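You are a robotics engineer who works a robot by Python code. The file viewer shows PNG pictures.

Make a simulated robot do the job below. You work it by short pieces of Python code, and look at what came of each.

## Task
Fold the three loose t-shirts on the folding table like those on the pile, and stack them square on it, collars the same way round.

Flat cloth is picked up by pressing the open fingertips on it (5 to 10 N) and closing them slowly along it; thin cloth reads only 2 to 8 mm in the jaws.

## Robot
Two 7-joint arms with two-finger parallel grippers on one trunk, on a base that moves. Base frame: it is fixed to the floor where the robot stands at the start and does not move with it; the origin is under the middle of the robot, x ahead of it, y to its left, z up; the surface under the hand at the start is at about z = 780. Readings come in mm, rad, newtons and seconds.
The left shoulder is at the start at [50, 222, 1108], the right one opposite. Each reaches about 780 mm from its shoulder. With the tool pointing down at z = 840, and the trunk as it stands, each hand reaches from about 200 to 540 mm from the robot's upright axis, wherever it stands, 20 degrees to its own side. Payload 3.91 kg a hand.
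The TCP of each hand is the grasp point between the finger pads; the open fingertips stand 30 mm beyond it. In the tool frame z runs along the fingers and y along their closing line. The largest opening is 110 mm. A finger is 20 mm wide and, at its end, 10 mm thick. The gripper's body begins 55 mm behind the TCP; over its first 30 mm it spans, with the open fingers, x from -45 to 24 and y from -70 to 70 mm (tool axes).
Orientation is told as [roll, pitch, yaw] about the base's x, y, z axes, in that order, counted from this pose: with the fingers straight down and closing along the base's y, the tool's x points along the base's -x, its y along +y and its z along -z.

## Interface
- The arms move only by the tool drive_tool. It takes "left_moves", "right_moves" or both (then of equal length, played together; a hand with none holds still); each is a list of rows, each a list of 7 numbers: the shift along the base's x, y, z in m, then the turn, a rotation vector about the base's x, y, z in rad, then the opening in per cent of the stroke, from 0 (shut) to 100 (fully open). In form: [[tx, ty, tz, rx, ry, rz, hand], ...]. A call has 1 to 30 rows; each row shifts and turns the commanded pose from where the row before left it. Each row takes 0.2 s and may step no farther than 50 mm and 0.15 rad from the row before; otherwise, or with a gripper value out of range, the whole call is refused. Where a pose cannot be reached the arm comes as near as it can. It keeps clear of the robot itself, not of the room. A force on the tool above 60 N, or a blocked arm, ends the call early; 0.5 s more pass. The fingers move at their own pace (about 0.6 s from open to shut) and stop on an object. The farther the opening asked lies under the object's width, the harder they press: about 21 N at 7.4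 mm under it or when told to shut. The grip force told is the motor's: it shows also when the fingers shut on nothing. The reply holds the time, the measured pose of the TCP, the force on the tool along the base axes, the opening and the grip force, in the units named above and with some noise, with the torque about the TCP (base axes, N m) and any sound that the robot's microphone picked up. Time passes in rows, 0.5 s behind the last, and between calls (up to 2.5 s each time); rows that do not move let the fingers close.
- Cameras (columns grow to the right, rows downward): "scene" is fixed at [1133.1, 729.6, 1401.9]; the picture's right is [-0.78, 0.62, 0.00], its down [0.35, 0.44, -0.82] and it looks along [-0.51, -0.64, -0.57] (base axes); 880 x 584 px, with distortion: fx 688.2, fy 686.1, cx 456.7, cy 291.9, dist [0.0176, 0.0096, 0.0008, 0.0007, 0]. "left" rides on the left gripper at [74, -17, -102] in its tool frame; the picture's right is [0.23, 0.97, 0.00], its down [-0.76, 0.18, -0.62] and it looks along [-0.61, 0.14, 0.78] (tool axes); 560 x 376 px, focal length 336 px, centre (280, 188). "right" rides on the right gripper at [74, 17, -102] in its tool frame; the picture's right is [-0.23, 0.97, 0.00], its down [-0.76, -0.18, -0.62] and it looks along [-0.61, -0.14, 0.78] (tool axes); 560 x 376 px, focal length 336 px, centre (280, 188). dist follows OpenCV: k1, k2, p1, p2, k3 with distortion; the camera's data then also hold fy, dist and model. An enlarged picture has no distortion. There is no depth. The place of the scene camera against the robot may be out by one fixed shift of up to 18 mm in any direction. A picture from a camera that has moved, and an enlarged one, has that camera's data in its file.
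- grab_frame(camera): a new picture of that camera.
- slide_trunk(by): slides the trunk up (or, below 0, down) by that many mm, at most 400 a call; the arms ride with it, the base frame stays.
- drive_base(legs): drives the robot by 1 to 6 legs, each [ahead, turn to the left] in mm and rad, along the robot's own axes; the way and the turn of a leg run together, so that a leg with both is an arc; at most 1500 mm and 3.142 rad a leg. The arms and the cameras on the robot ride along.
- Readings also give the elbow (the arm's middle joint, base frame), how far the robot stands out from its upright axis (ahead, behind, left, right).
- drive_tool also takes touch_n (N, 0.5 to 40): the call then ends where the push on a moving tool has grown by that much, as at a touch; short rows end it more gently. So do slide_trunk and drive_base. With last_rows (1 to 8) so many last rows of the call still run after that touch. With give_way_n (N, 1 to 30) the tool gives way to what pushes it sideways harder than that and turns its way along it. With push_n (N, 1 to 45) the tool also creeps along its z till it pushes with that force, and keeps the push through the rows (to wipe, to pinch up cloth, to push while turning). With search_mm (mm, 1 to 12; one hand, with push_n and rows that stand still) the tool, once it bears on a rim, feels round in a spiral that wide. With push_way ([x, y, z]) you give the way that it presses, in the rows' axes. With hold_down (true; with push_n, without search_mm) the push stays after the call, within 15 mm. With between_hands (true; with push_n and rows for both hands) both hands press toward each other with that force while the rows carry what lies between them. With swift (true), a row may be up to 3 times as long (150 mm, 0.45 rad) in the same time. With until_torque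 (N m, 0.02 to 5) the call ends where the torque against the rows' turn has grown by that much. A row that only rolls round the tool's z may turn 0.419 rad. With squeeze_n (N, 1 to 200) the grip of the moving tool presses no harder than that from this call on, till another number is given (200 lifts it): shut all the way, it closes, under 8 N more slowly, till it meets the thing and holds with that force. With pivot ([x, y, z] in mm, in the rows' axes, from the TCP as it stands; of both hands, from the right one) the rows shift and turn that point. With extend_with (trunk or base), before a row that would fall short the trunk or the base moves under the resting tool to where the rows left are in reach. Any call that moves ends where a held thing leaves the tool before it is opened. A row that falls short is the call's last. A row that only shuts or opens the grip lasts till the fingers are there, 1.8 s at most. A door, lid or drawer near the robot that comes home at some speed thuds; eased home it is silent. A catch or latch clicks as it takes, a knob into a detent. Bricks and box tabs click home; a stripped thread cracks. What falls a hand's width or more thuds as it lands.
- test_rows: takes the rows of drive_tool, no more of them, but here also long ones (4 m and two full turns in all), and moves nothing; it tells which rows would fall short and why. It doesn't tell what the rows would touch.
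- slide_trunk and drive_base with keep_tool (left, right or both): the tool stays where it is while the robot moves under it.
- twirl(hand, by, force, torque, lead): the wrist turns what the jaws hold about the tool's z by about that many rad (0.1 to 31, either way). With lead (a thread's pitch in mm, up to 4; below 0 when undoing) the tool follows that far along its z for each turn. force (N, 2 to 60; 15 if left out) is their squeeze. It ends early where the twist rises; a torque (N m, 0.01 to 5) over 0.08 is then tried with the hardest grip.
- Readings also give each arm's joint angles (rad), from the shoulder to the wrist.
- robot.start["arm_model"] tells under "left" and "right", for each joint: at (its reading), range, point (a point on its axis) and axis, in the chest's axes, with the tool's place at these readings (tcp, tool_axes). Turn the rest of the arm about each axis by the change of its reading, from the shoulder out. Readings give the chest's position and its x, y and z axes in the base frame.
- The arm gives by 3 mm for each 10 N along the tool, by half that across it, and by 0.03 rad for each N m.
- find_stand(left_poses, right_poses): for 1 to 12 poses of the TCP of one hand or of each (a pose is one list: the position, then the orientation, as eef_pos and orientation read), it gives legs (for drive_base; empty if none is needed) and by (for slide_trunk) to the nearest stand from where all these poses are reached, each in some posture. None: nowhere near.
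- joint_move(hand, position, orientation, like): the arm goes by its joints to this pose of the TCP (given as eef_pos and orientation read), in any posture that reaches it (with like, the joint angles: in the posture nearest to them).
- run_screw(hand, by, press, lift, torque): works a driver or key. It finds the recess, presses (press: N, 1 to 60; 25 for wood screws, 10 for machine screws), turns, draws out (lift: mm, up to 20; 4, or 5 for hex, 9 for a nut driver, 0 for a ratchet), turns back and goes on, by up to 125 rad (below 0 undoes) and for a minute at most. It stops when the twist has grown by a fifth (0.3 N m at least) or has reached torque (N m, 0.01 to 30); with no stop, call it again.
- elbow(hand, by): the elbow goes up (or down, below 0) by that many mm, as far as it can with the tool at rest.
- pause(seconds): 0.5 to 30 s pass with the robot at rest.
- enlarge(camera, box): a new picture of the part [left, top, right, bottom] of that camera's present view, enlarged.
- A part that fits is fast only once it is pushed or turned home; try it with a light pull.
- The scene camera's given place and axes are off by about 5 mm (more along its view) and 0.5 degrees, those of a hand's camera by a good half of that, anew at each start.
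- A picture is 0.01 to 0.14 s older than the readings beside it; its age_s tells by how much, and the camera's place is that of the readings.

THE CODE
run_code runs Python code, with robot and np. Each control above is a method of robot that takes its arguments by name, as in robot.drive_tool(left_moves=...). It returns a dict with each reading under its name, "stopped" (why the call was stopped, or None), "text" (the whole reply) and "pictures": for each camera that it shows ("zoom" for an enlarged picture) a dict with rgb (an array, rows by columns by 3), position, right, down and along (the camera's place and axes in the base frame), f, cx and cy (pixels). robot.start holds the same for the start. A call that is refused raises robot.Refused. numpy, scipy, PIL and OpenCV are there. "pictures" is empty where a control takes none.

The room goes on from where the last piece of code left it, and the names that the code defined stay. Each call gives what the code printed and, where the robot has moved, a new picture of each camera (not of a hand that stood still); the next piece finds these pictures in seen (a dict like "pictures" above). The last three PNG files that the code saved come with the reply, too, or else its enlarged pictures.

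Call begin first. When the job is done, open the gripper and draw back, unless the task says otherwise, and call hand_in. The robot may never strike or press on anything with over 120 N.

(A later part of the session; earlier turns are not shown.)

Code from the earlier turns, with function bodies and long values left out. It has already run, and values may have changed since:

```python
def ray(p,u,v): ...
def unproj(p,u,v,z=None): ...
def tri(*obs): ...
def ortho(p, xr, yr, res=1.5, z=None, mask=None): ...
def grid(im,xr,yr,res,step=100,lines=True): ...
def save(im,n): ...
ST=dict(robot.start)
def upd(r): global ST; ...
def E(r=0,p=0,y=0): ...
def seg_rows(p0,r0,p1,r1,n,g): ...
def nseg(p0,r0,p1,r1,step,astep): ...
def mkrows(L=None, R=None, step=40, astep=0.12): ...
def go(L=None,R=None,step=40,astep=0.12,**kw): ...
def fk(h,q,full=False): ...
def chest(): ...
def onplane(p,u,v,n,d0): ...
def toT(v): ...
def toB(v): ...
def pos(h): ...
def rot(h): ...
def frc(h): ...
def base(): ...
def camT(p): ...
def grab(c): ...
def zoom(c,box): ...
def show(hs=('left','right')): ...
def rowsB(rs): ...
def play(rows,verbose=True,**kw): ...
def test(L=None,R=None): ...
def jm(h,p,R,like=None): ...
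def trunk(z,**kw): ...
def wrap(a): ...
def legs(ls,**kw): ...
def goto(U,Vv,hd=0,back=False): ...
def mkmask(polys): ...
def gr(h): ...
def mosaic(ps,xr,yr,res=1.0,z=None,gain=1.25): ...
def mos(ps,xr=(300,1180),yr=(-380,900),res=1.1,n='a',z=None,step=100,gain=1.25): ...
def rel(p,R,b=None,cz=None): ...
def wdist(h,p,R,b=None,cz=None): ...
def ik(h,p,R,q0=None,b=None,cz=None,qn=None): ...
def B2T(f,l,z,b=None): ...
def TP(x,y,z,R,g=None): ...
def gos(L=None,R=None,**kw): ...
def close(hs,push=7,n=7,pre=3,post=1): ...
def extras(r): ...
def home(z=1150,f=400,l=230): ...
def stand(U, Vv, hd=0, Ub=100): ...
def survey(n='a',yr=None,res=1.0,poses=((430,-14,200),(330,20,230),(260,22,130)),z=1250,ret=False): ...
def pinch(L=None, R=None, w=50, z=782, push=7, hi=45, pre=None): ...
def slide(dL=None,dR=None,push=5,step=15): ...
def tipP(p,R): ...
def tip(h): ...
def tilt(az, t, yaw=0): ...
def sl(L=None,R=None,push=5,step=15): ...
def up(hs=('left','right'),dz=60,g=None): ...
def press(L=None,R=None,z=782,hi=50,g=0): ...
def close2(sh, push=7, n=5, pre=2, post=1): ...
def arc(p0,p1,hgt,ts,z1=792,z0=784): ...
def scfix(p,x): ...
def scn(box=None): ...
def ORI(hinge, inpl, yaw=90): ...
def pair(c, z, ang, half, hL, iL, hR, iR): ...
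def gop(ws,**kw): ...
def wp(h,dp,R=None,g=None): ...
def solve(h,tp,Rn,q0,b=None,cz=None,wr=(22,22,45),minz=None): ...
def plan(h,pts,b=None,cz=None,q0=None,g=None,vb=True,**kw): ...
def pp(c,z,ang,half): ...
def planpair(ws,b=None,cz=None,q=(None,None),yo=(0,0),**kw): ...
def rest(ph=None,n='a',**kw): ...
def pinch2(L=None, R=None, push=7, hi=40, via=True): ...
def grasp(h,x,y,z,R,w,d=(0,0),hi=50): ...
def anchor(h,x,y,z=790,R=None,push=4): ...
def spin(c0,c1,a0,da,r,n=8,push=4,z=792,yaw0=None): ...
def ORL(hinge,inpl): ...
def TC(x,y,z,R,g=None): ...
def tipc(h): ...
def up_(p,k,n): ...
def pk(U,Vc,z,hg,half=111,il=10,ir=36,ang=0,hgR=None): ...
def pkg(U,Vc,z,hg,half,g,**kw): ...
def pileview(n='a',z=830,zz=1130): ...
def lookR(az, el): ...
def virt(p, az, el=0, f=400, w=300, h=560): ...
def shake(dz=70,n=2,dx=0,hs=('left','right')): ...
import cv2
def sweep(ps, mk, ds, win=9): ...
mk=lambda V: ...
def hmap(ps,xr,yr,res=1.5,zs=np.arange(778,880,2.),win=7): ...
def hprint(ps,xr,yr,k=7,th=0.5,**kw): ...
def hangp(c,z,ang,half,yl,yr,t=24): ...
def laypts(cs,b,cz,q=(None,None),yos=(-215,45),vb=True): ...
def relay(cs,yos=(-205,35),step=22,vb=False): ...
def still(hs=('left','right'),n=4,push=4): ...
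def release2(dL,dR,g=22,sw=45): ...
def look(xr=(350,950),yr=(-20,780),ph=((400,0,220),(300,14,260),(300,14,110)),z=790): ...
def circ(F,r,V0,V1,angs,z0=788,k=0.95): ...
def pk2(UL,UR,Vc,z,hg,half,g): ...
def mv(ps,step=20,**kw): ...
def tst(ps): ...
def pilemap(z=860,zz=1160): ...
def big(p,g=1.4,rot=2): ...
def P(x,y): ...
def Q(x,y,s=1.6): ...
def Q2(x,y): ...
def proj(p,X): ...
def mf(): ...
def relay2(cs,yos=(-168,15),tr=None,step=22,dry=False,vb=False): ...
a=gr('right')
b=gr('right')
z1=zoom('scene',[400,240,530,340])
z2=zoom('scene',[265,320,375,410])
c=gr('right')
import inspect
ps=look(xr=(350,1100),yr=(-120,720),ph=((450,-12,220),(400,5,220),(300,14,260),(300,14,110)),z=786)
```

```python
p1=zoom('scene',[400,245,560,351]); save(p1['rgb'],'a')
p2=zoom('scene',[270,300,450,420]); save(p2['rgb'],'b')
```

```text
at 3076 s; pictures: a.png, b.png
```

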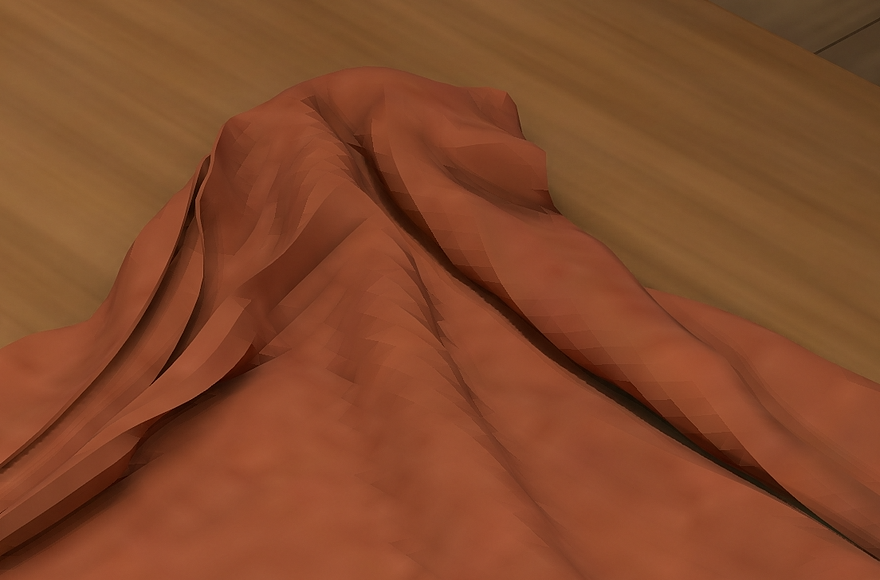

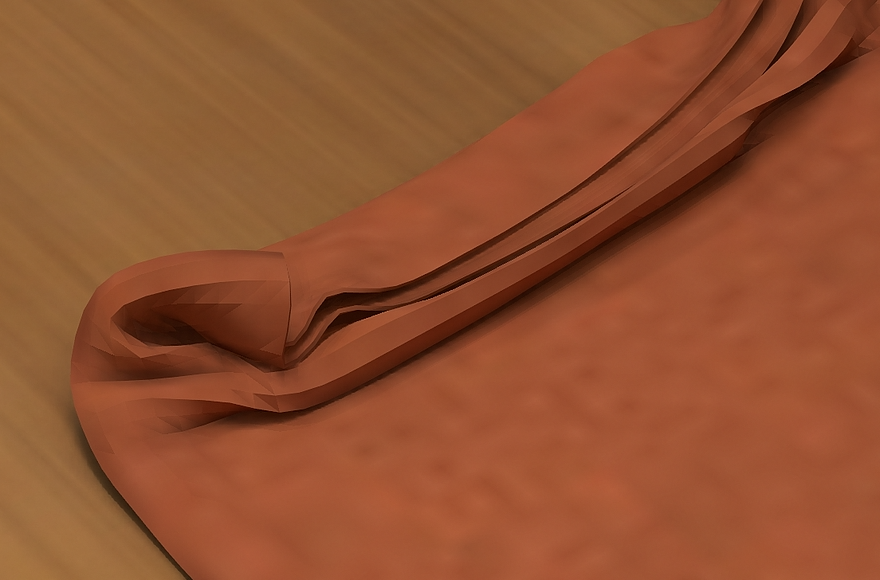

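```python
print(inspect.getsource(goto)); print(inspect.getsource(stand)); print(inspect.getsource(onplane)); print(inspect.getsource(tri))
p=scn()
for (u,v) in [(607,240),(578,260),(507,238),(545,222),(660,188),(470,203)]:
    print((u,v),onplane(p,u,v,0).round(0))
print(ST['text'][:1500] if 'text' in ST else ST.keys())
```

```text
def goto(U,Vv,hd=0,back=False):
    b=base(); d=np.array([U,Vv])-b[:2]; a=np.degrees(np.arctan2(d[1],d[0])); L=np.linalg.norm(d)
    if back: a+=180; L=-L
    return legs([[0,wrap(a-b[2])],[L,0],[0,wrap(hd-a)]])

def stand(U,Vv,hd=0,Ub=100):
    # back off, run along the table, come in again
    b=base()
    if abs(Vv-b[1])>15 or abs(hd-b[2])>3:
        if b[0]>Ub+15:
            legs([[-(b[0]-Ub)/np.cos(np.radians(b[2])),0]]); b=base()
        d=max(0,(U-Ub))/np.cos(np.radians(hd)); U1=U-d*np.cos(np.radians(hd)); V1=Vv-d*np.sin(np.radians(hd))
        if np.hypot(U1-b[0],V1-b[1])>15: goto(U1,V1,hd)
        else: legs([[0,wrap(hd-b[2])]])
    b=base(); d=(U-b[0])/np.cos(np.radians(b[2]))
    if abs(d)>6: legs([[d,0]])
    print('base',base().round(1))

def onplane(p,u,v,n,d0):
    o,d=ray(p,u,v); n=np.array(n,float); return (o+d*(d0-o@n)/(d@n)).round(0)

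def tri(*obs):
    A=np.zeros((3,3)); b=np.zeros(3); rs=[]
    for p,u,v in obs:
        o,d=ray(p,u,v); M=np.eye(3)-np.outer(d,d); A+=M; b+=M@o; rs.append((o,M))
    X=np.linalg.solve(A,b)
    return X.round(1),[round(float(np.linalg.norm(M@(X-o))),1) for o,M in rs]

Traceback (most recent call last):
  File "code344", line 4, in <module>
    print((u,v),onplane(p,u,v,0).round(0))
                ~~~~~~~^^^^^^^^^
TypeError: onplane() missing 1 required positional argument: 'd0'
at 3076 s; pictures: none, as the robot has not moved
```

```python
for (u,v) in [(607,240),(578,260),(507,238),(545,222),(660,188),(470,203)]:
    print((u,v),onplane(p,u,v,[0,0,1],0))
print({k:v for k,v in ST.items() if 'stand' in k or 'out' in k})
```

```text
(607, 240) [-897. -710.    0.]
(578, 260) [-693. -692.    0.]
(507, 238) [-614. -994.    0.]
(545, 222) [-828. -978.    0.]
(660, 188) [-1457.  -833.     0.]
(470, 203) [ -717. -1317.     0.]
{'stands out': [399.0, 293.0, 436.0, 435.0], 'left hand out of reach, approached as far as the arm can': 'row 1', "left joints allow a turn about the tool's z of": [4.538, -2.094], "right joints allow a turn about the tool's z of": [2.094, -4.538], 'right hand out of reach, approached as far as the arm can': 'row 1'}
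at 3076 s; pictures: none, as the robot has not moved
```

```python
home(1200,f=380)
stand(200,-90,0)
trunk(1100)
gos(L=[TP(700,40,930,tilt(0,20,0),100)],R=[TP(470,-170,930,tilt(90,15,0),100)])
pL=gr('left'); pR=gr('right'); pS=scn([270,245,560,438])
save(big(pL,1.2),'a'); save(big(pR,1.2),'b'); save(pS['rgb'],'c'); show()
```

```text
> stopped in leg 1: the robot was blocked (the scanner: something stands in the base's way); the commanded pose is now the measured one
  STOP stopped in leg 1: the robot was blocked (the scanner: something stands in the base's way); the commanded pose is now the measured one
base [158.3 -91.4   0.2]
left pos [687.3  38.8 960.5] ori [ -0.1 -19.8   0.3] F [ 0.6 -0.3 -0.8] w 109.4 gf 0.1 elb [ 449.  250. 1231.] q [ 2.1   0.45 -2.18  1.64  1.73 -1.04  1.09]
right pos [ 471.6 -178.6  959.4] ori [15.  -0.2  0.3] F [0.5 0.4 1.2] w 109.6 gf 0.0 elb [ 413. -503. 1194.] q [ 2.05  0.78 -1.91  2.29  1.87 -1.1   1.41]
t 3097.5 base [158.3 -91.4   0.2] chestz 1100.0 stopped None 08:37
at 3098 s; pictures: scene, right, left, a.png, b.png, c.png
```

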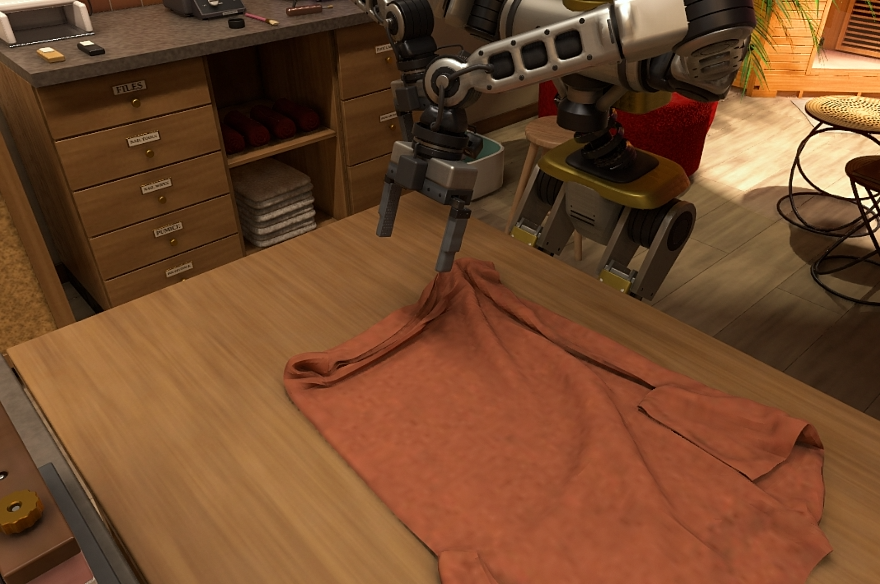

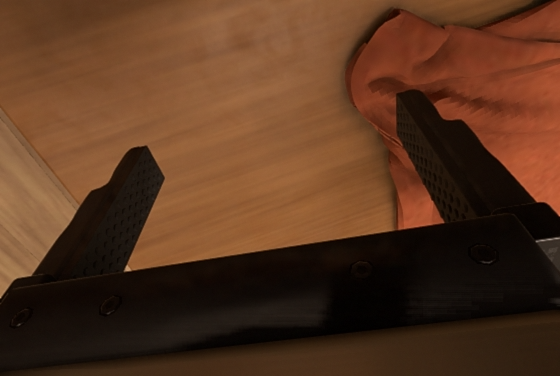

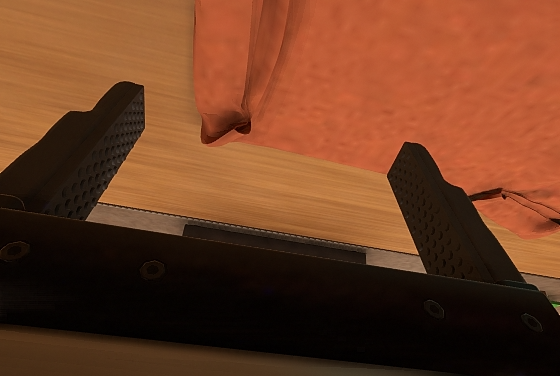

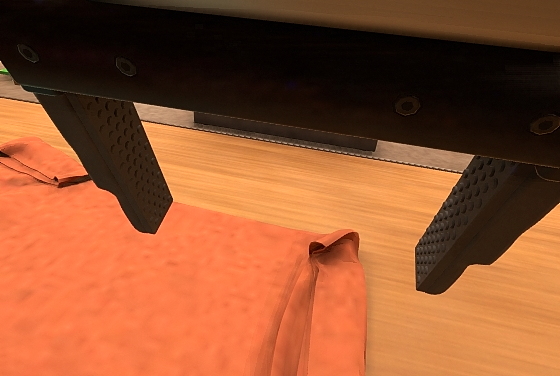

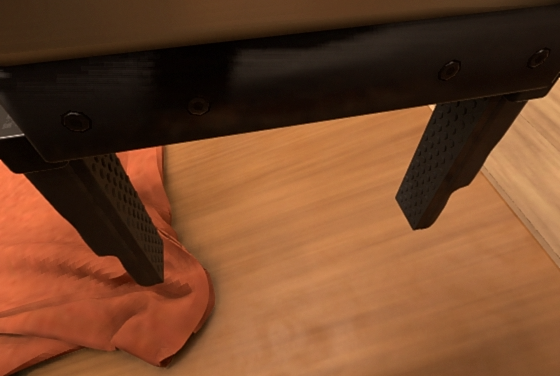

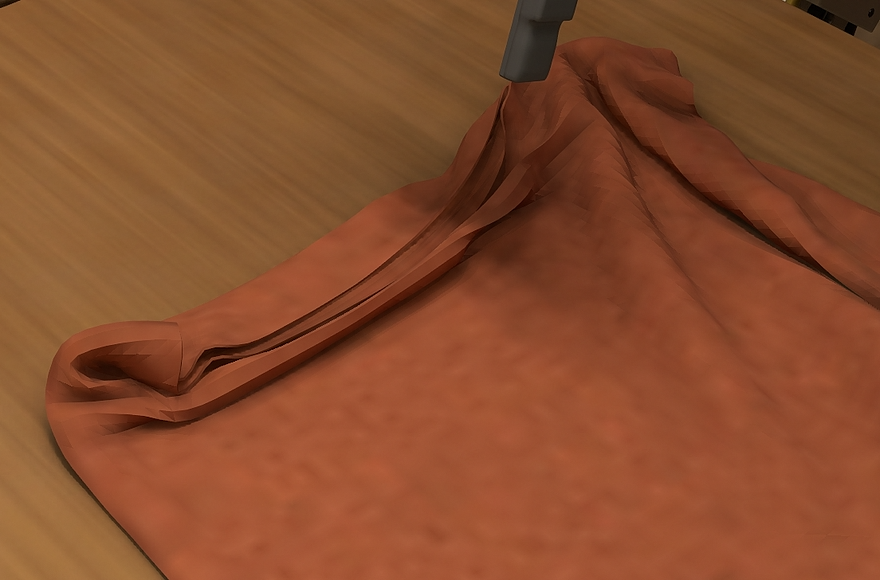

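```python
zL=zoom('left',[170,80,290,160]); save(zL['rgb'],'a')
gos(R=[TP(420,-110,930,tilt(90,5,0),100)])
pR2=gr('right'); zR=zoom('right',[200,0,500,200]); save(zR['rgb'],'b')
print(tri((pR,398,10),(pS,671,50)))
print(tri((pL,250,122),(pS,178,322)), tri((pL,245,133),(pS,178,390)))
```

```text
(array([473.9, -34.1, 794.5]), [0.1, 0.1])
(array([823.3,  21. , 823.9]), [9.3, 9.3]) (array([842.8,  28. , 810. ]), [3.4, 3.4])
at 3099 s; pictures: scene, right, a.png, b.png
```

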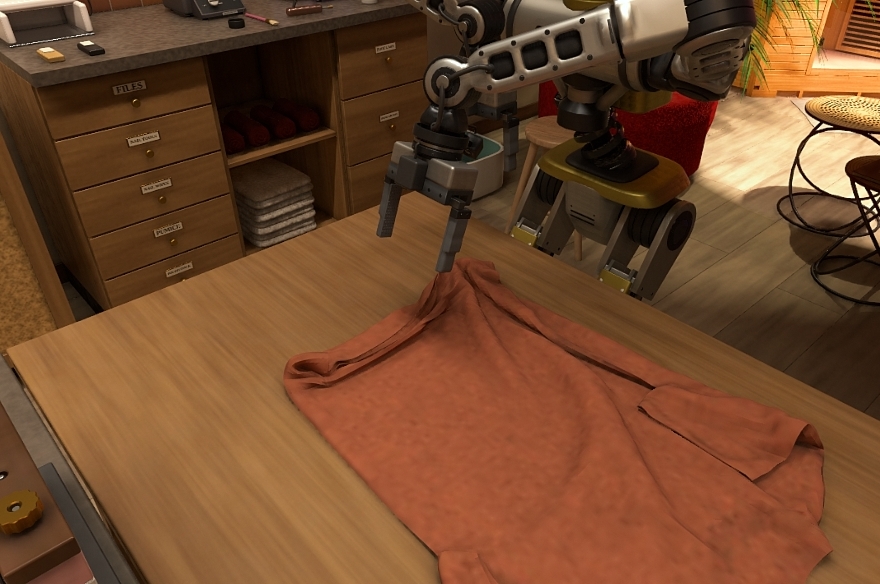

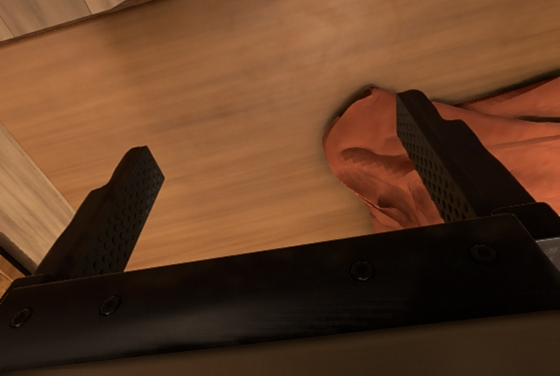

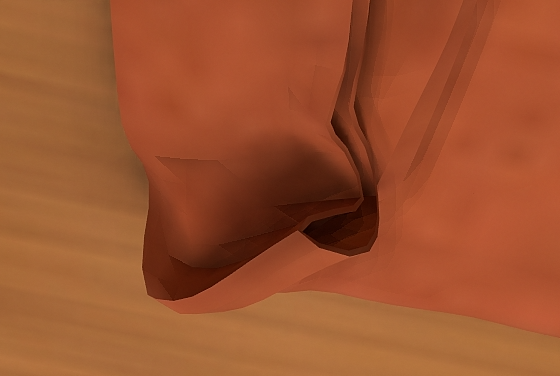

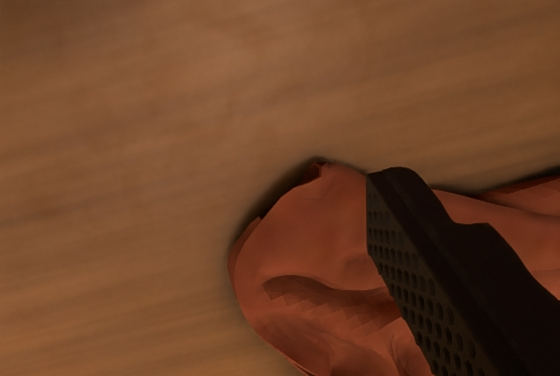

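```python
gos(L=[TP(760,-30,900,tilt(-20,30,-20),60)])
pL2=gr('left'); zL2=zoom('left',[200,40,420,187]); save(zL2['rgb'],'a')
for t in (35,45):
    Rf=tilt(-30,t,-30)
    test(L=[TP(858,5,840,Rf,50),TP(858,5,792,Rf,50),TP(860,-30,860,tilt(-30,45,-30),0),TP(862,-130,850,tilt(-30,50,-30),0),TP(862,-150,795,tilt(-30,50,-30),0)])
```

```text
  test: every row is in reach
  test: every row is in reach
at 3100 s; pictures: scene, left, a.png
```

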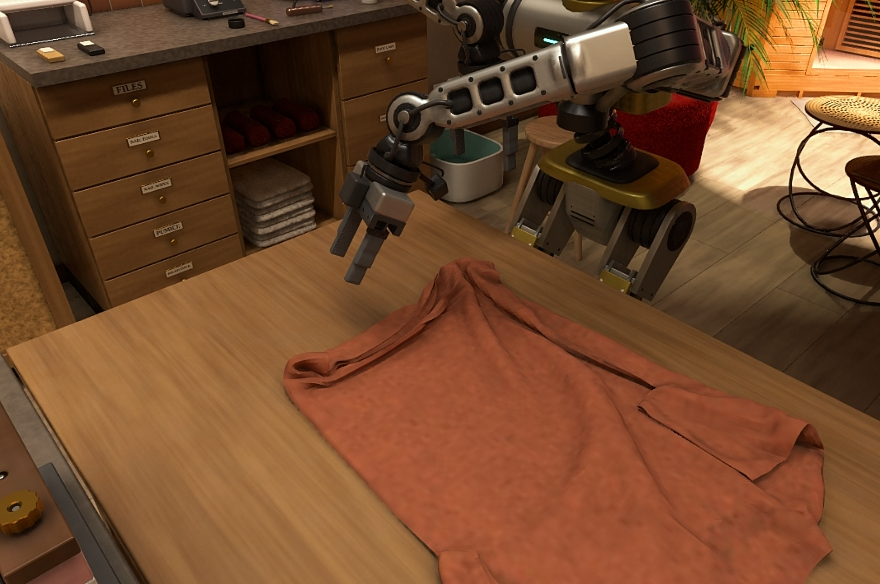

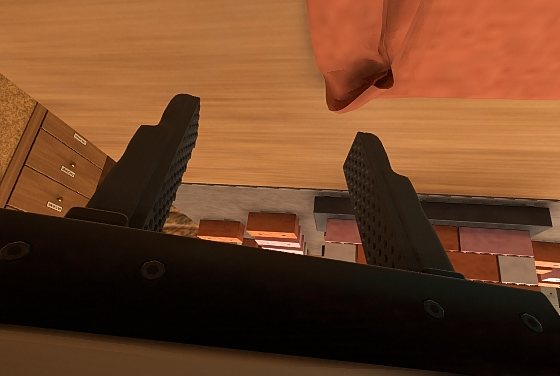

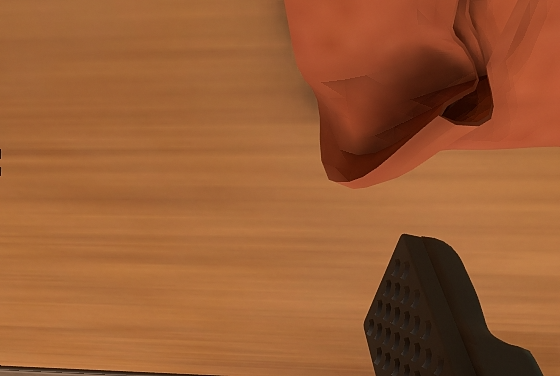

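```python
for a,b in [((358,252),(482,124)),((299,230),(440,114)),((160,298),(335,181)),((331,122),(455,28)),((360,200),(478,78)),((157,157),(323,83))]:
    print(tri((zL,*a),(zL2,*b)))
```

```text
(array([828.5,  26.9, 825.7]), [0.1, 0.1])
(array([819.7,  15. , 830.1]), [0.5, 0.5])
(array([866.7, -13. , 817.3]), [0.2, 0.2])
(array([805.1,  17.1, 815.2]), [0.1, 0.1])
(array([826.6,  25.6, 812.7]), [0.7, 0.7])
(array([834.9, -16.8, 805.7]), [0.3, 0.3])
at 3100 s; pictures: none, as the robot has not moved
```

```python
trunk(1060)
Rf=tilt(-30,35,-30)
gos(L=[TP(815,26,870,Rf,48)]); 
grasp('left',840,11,805,Rf,48,hi=45)
pinch2(R=(487,-33,E(0,0,90),47,(1,0),785),push=7)
save(scn([250,200,560,406])['rgb'],'a')
```

```text
left tip [841.1  10.5 804.3] w 2.7 gf 20.8 F [ 0.3  0.4 -0.2]
  right tip [510.  -33.7 781.8] w 4.7 gf 21.2 F [-1.  -0.1  7.5]
at 3113 s; pictures: scene, right, left, a.png
```

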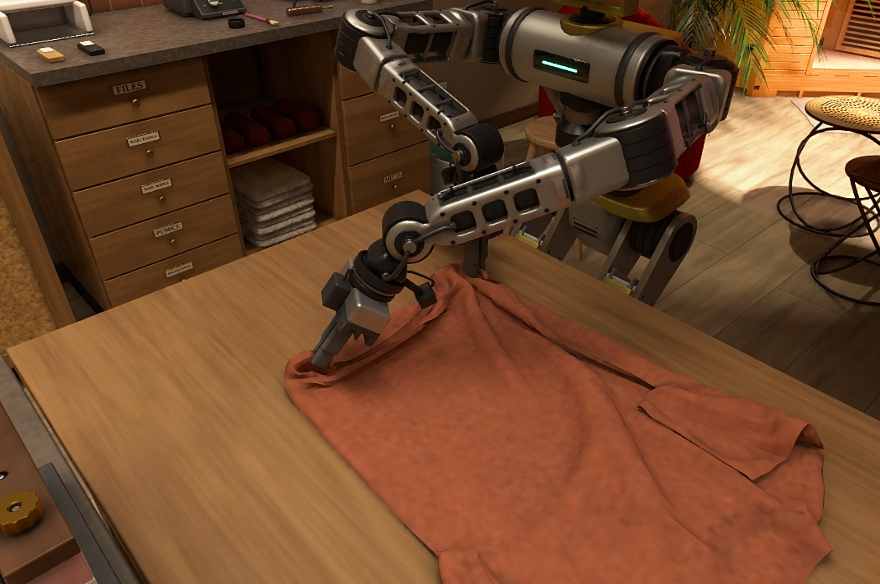

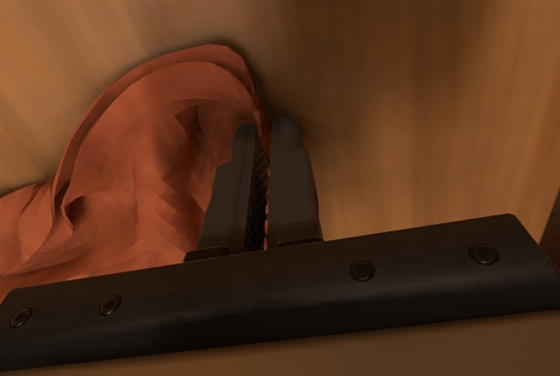

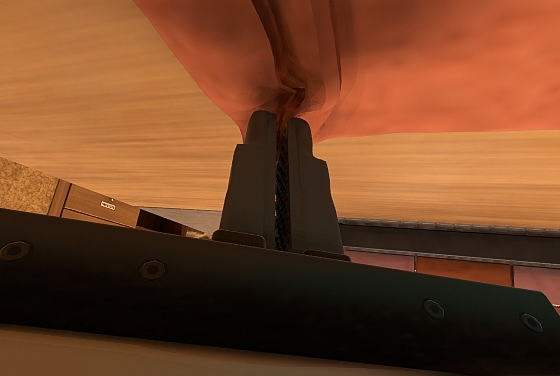

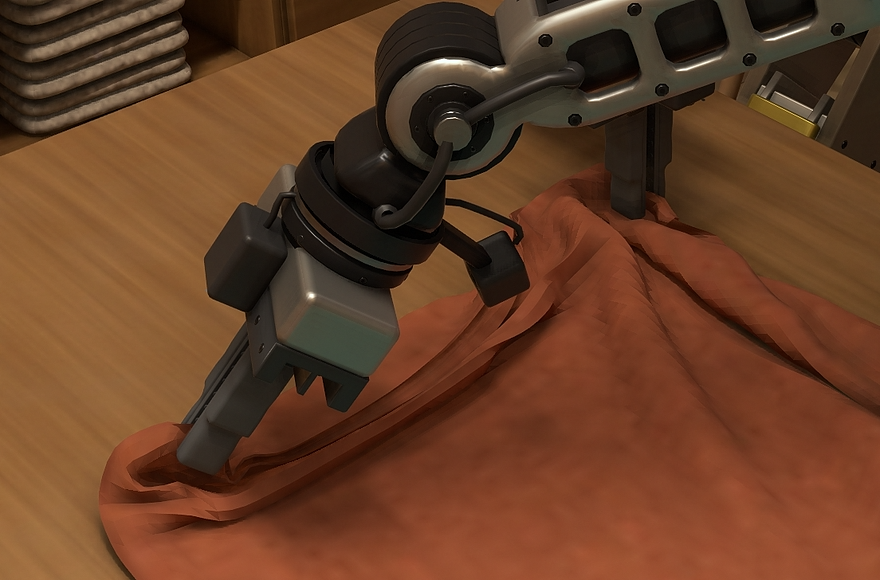

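```python
gos(L=[TP(845,-5,850,Rf,0),TP(855,-40,900,tilt(-30,38,-30),0)],R=[TP(500,-36,830,E(0,0,90),0),TP(470,-45,895,E(0,0,90),0)],step=20)
show()
```

```text
left pos [838.4 -30.1 930.9] ori [  0.1 -37.9 -30.1] F [ 0.1  0.1 -0.5] w 2.7 gf 21.1 elb [ 499.  185. 1115.] q [ 1.76  0.22 -1.94  0.93  1.82 -0.78  0.16]
right pos [470.3 -44.7 923.2] ori [-0.1  0.3 89.7] F [1.4 0.2 0.4] w 4.7 gf 21.2 elb [ 488. -327. 1162.] q [ 1.92  0.13 -1.71  1.89  1.87 -1.39  0.14]
t 3114.5 base [158.3 -91.3   0.2] chestz 1061.9 stopped None 08:39
at 3115 s; pictures: scene, right, left
```

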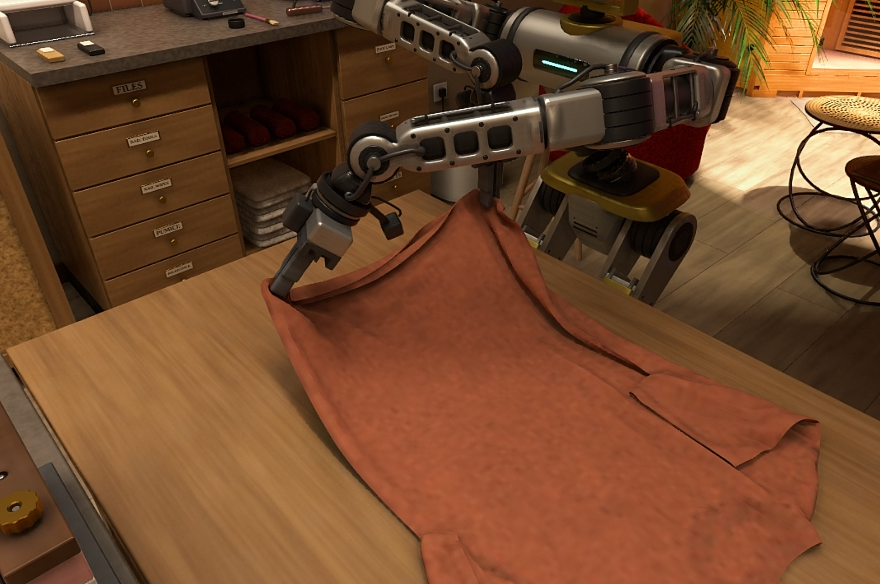

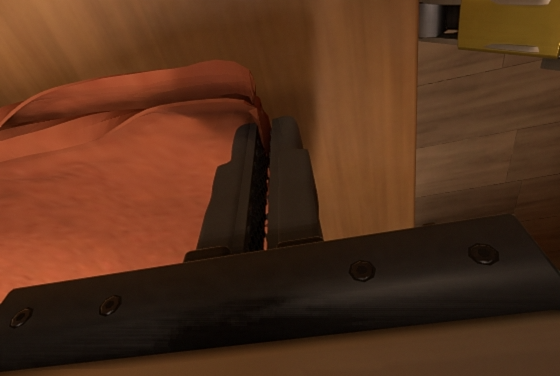

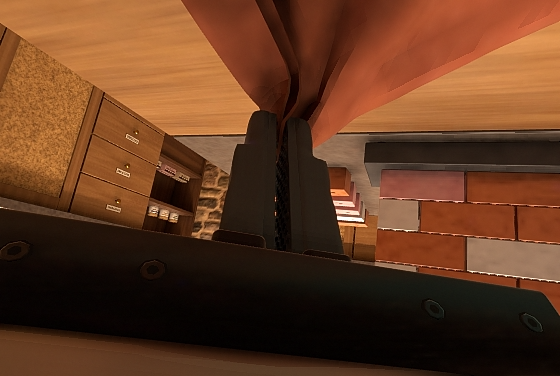

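```python
save(scn([250,170,550,370])['rgb'],'a'); save(scn([250,250,370,330])['rgb'],'b')
```

```text
at 3115 s; pictures: a.png, b.png
```

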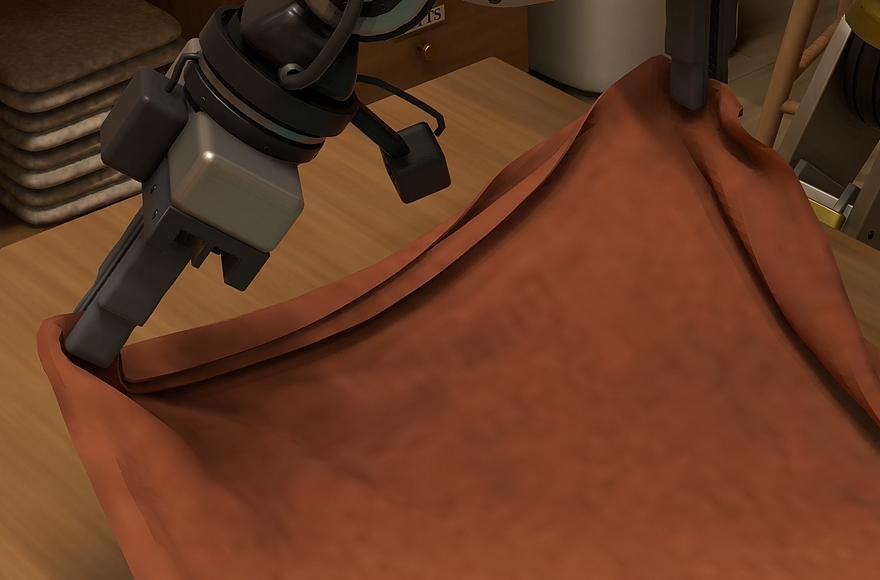

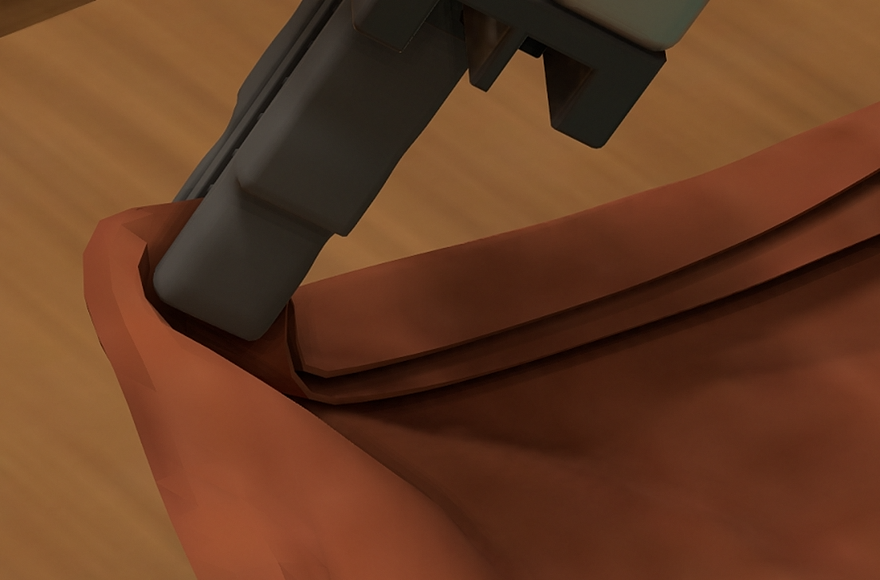

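```python
L=[TP(853,-55,905,tilt(-22,36,10),0),TP(853,-75,905,tilt(-18,36,50),0),TP(855,-95,900,tilt(-18,36,85),0)]
R=[TP(472,-55,897,E(0,0,90),0),TP(470,-68,897,E(0,0,90),0),TP(466,-80,895,E(0,0,90),0)]
gos(L=L,R=R,step=20)
show(); save(scn([220,150,550,370])['rgb'],'a')
```

```text
left pos [838.8 -88.4 929.2] ori [-35.5   7.6  82.5] F [ 0.7  0.1 -0.3] w 2.7 gf 20.8 elb [ 497.  110. 1127.] q [ 1.83 -0.04 -2.15  0.77  1.9  -0.8   2.28]
right pos [465.1 -78.6 924.4] ori [ 0.2 -0.1 90.4] F [-0.1  0.1  0.1] w 4.7 gf 21.1 elb [ 484. -364. 1164.] q [ 1.94  0.25 -1.72  2.01  1.88 -1.38  0.13]
t 3119.8 base [158.3 -91.4   0.2] chestz 1060.8 stopped None 08:41
at 3120 s; pictures: scene, right, left, a.png
```

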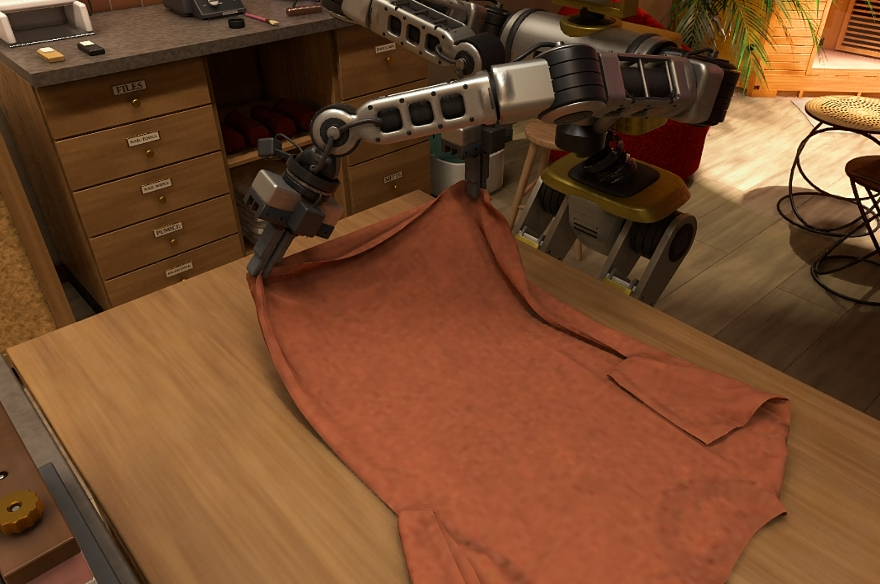

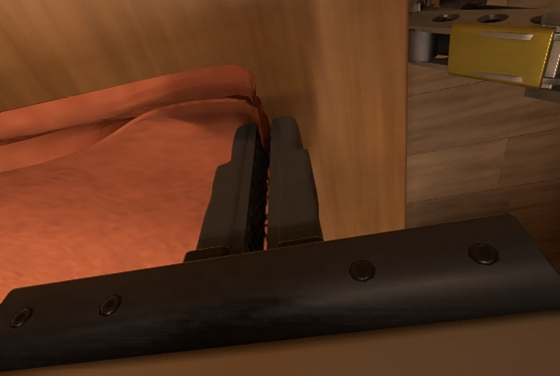

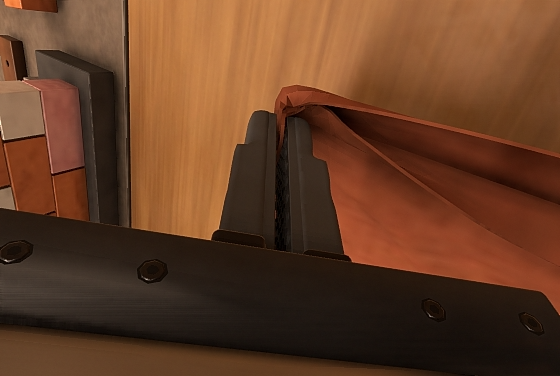

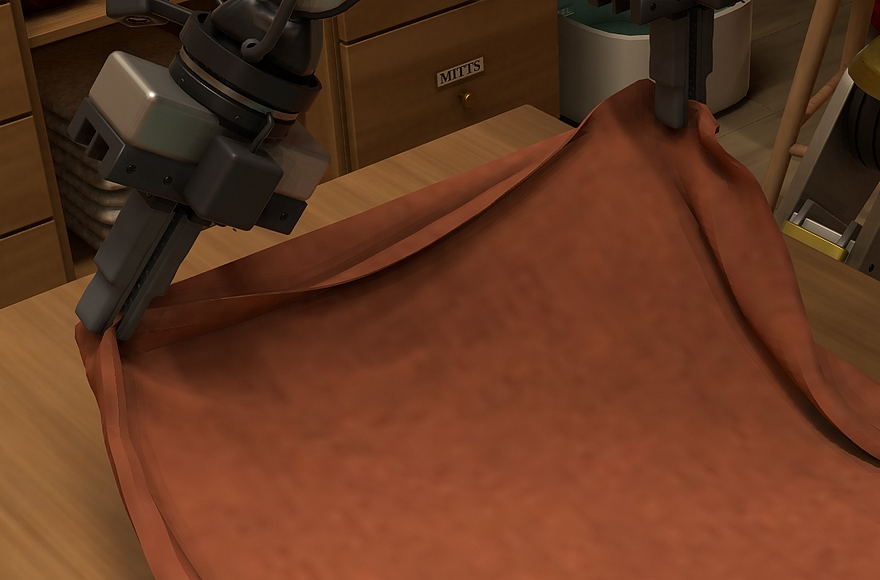

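```python
L=[TP(855,-120,860,tilt(-22,40,85),0),TP(855,-145,812,tilt(-22,42,85),0),TP(855,-155,800,tilt(-22,42,85),0)]
R=[TP(466,-103,855,E(0,0,90),0),TP(466,-128,805,E(0,0,90),0),TP(466,-138,792,E(0,0,90),0)]
gos(L=L,R=R,step=20)
show(); save(scn([200,180,530,400])['rgb'],'a')
```

```text
left pos [ 835.6 -147.   829.8] ori [-40.7  11.2  80.6] F [-0.2 -0.1  0.8] w 2.7 gf 21.0 elb [ 496.   67. 1054.] q [ 1.58 -0.18 -2.17  0.62  1.69 -0.58  2.44]
right pos [ 464.5 -138.3  822.8] ori [-0.3 -0.3 90. ] F [-0.1 -0.6  0.5] w 4.7 gf 21.3 elb [ 485. -409. 1112.] q [ 1.77  0.41 -1.96  2.16  1.56 -1.22  0.16]
t 3122.1 base [158.3 -91.3   0.2] chestz 1063.3 stopped None 08:41
at 3122 s; pictures: scene, right, left, a.png
```

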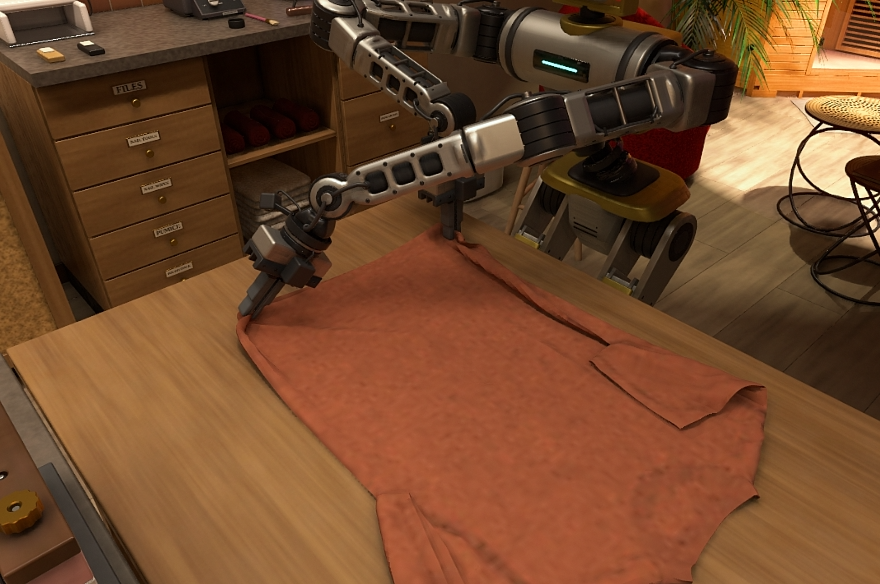

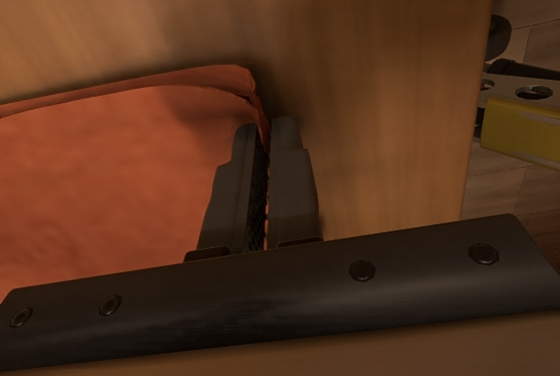

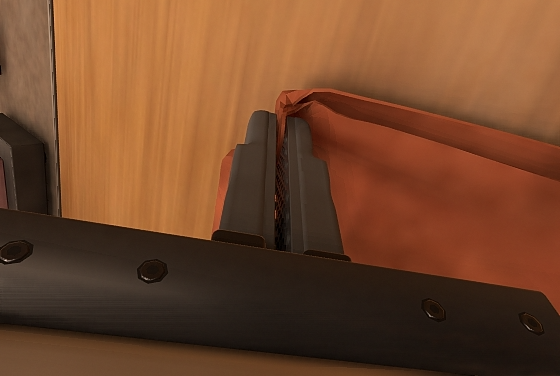

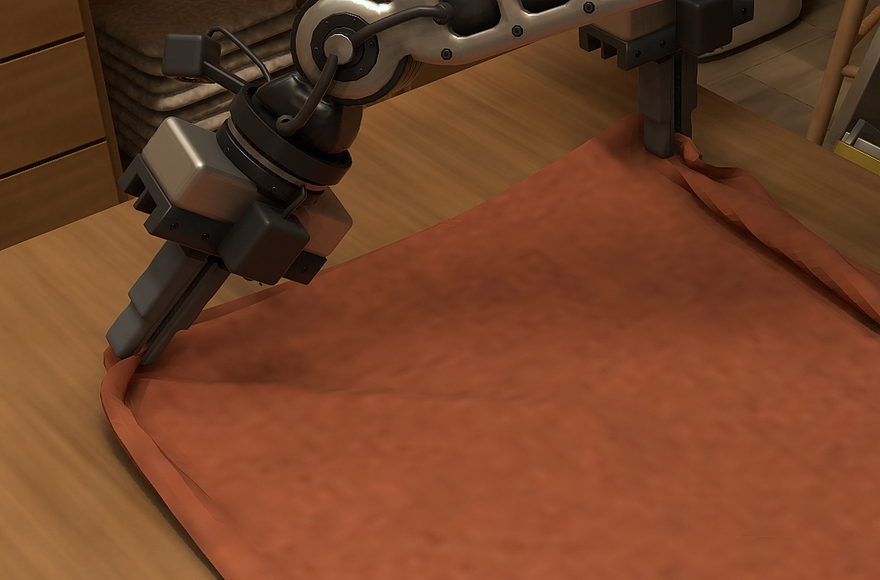

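```python
gos(L=[wp('left',[6,0,6],None,20),wp('left',[20,-12,20],None,25),wp('left',[10,-12,80],None,30)],R=[wp('right',[-6,0,1],None,22),wp('right',[-40,0,8],None,32),wp('right',[-40,0,80],None,32)],step=14)
ps=look(xr=(350,1100),yr=(-250,600),ph=((450,-12,220),(400,5,220),(300,14,260),(300,14,110)),z=786); 
ps.append(gr('scene'))
mos([gr('scene')],xr=(350,1100),yr=(-250,600),res=0.9,n='b',z=786,step=50,gain=1.0)
```

```text
NOT MOVED left hand would fall short: row 2 (row 2: the arm is stretched; short by 5.0 mm and 0.0 rad; another posture of the arm reaches the last pose; with extend_with the robot looks for a place from which the rows are in reach)
Traceback (most recent call last):
  File "code355", line 1, in <module>
    gos(L=[wp('left',[6,0,6],None,20),wp('left',[20,-12,20],None,25),wp('left',[10,-12,80],None,30)],R=[wp('right',[-6,0,1],None,22),wp('right',[-40,0,8],None,32),wp('right',[-40,0,80],None,32)],step=14)
    ~~~^^^^^^^^^^^^^^^^^^^^^^^^^^^^^^^^^^^^^^^^^^^^^^^^^^^^^^^^^^^^^^^^^^^^^^^^^^^^^^^^^^^^^^^^^^^^^^^^^^^^^^^^^^^^^^^^^^^^^^^^^^^^^^^^^^^^^^^^^^^^^^^^^^^^^^^^^^^^^^^^^^^^^^^^^^^^^^^^^^^^^^^^^^^^^^^^^^^^
  File "code26", line 8, in gos
    print('NOT MOVED',r['text']); raise RuntimeError('reach')
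                                  ^^^^^^^^^^^^^^^^^^^^^^^^^^^
RuntimeError: reach
at 3123 s; pictures: scene
```

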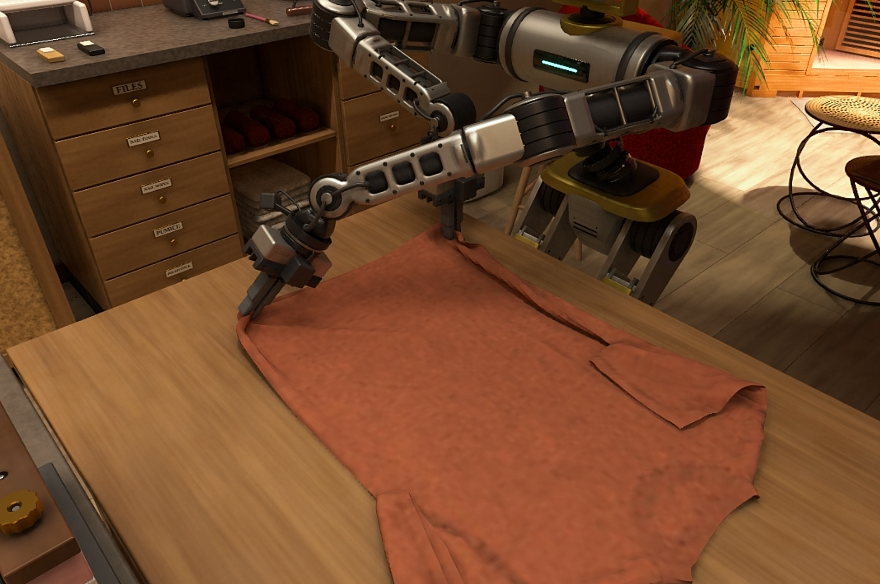

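```python
gos(L=[wp('left',[7,0,7],tilt(-22,45,85),20),wp('left',[22,-4,22],tilt(-22,50,85),25),wp('left',[5,0,80],tilt(-22,48,85),30)],R=[wp('right',[-6,0,1],None,22),wp('right',[-40,0,8],None,32),wp('right',[-40,0,80],None,32)],step=14)
ps=look(xr=(350,1100),yr=(-250,600),ph=((450,-12,220),(400,5,220),(300,14,260),(300,14,110)),z=786); 
mos([gr('scene')],xr=(350,1100),yr=(-250,600),res=0.9,n='b',z=786,step=50,gain=1.0)
```

```text
at 3137 s; pictures: scene, right, left, a.png, b.png
```

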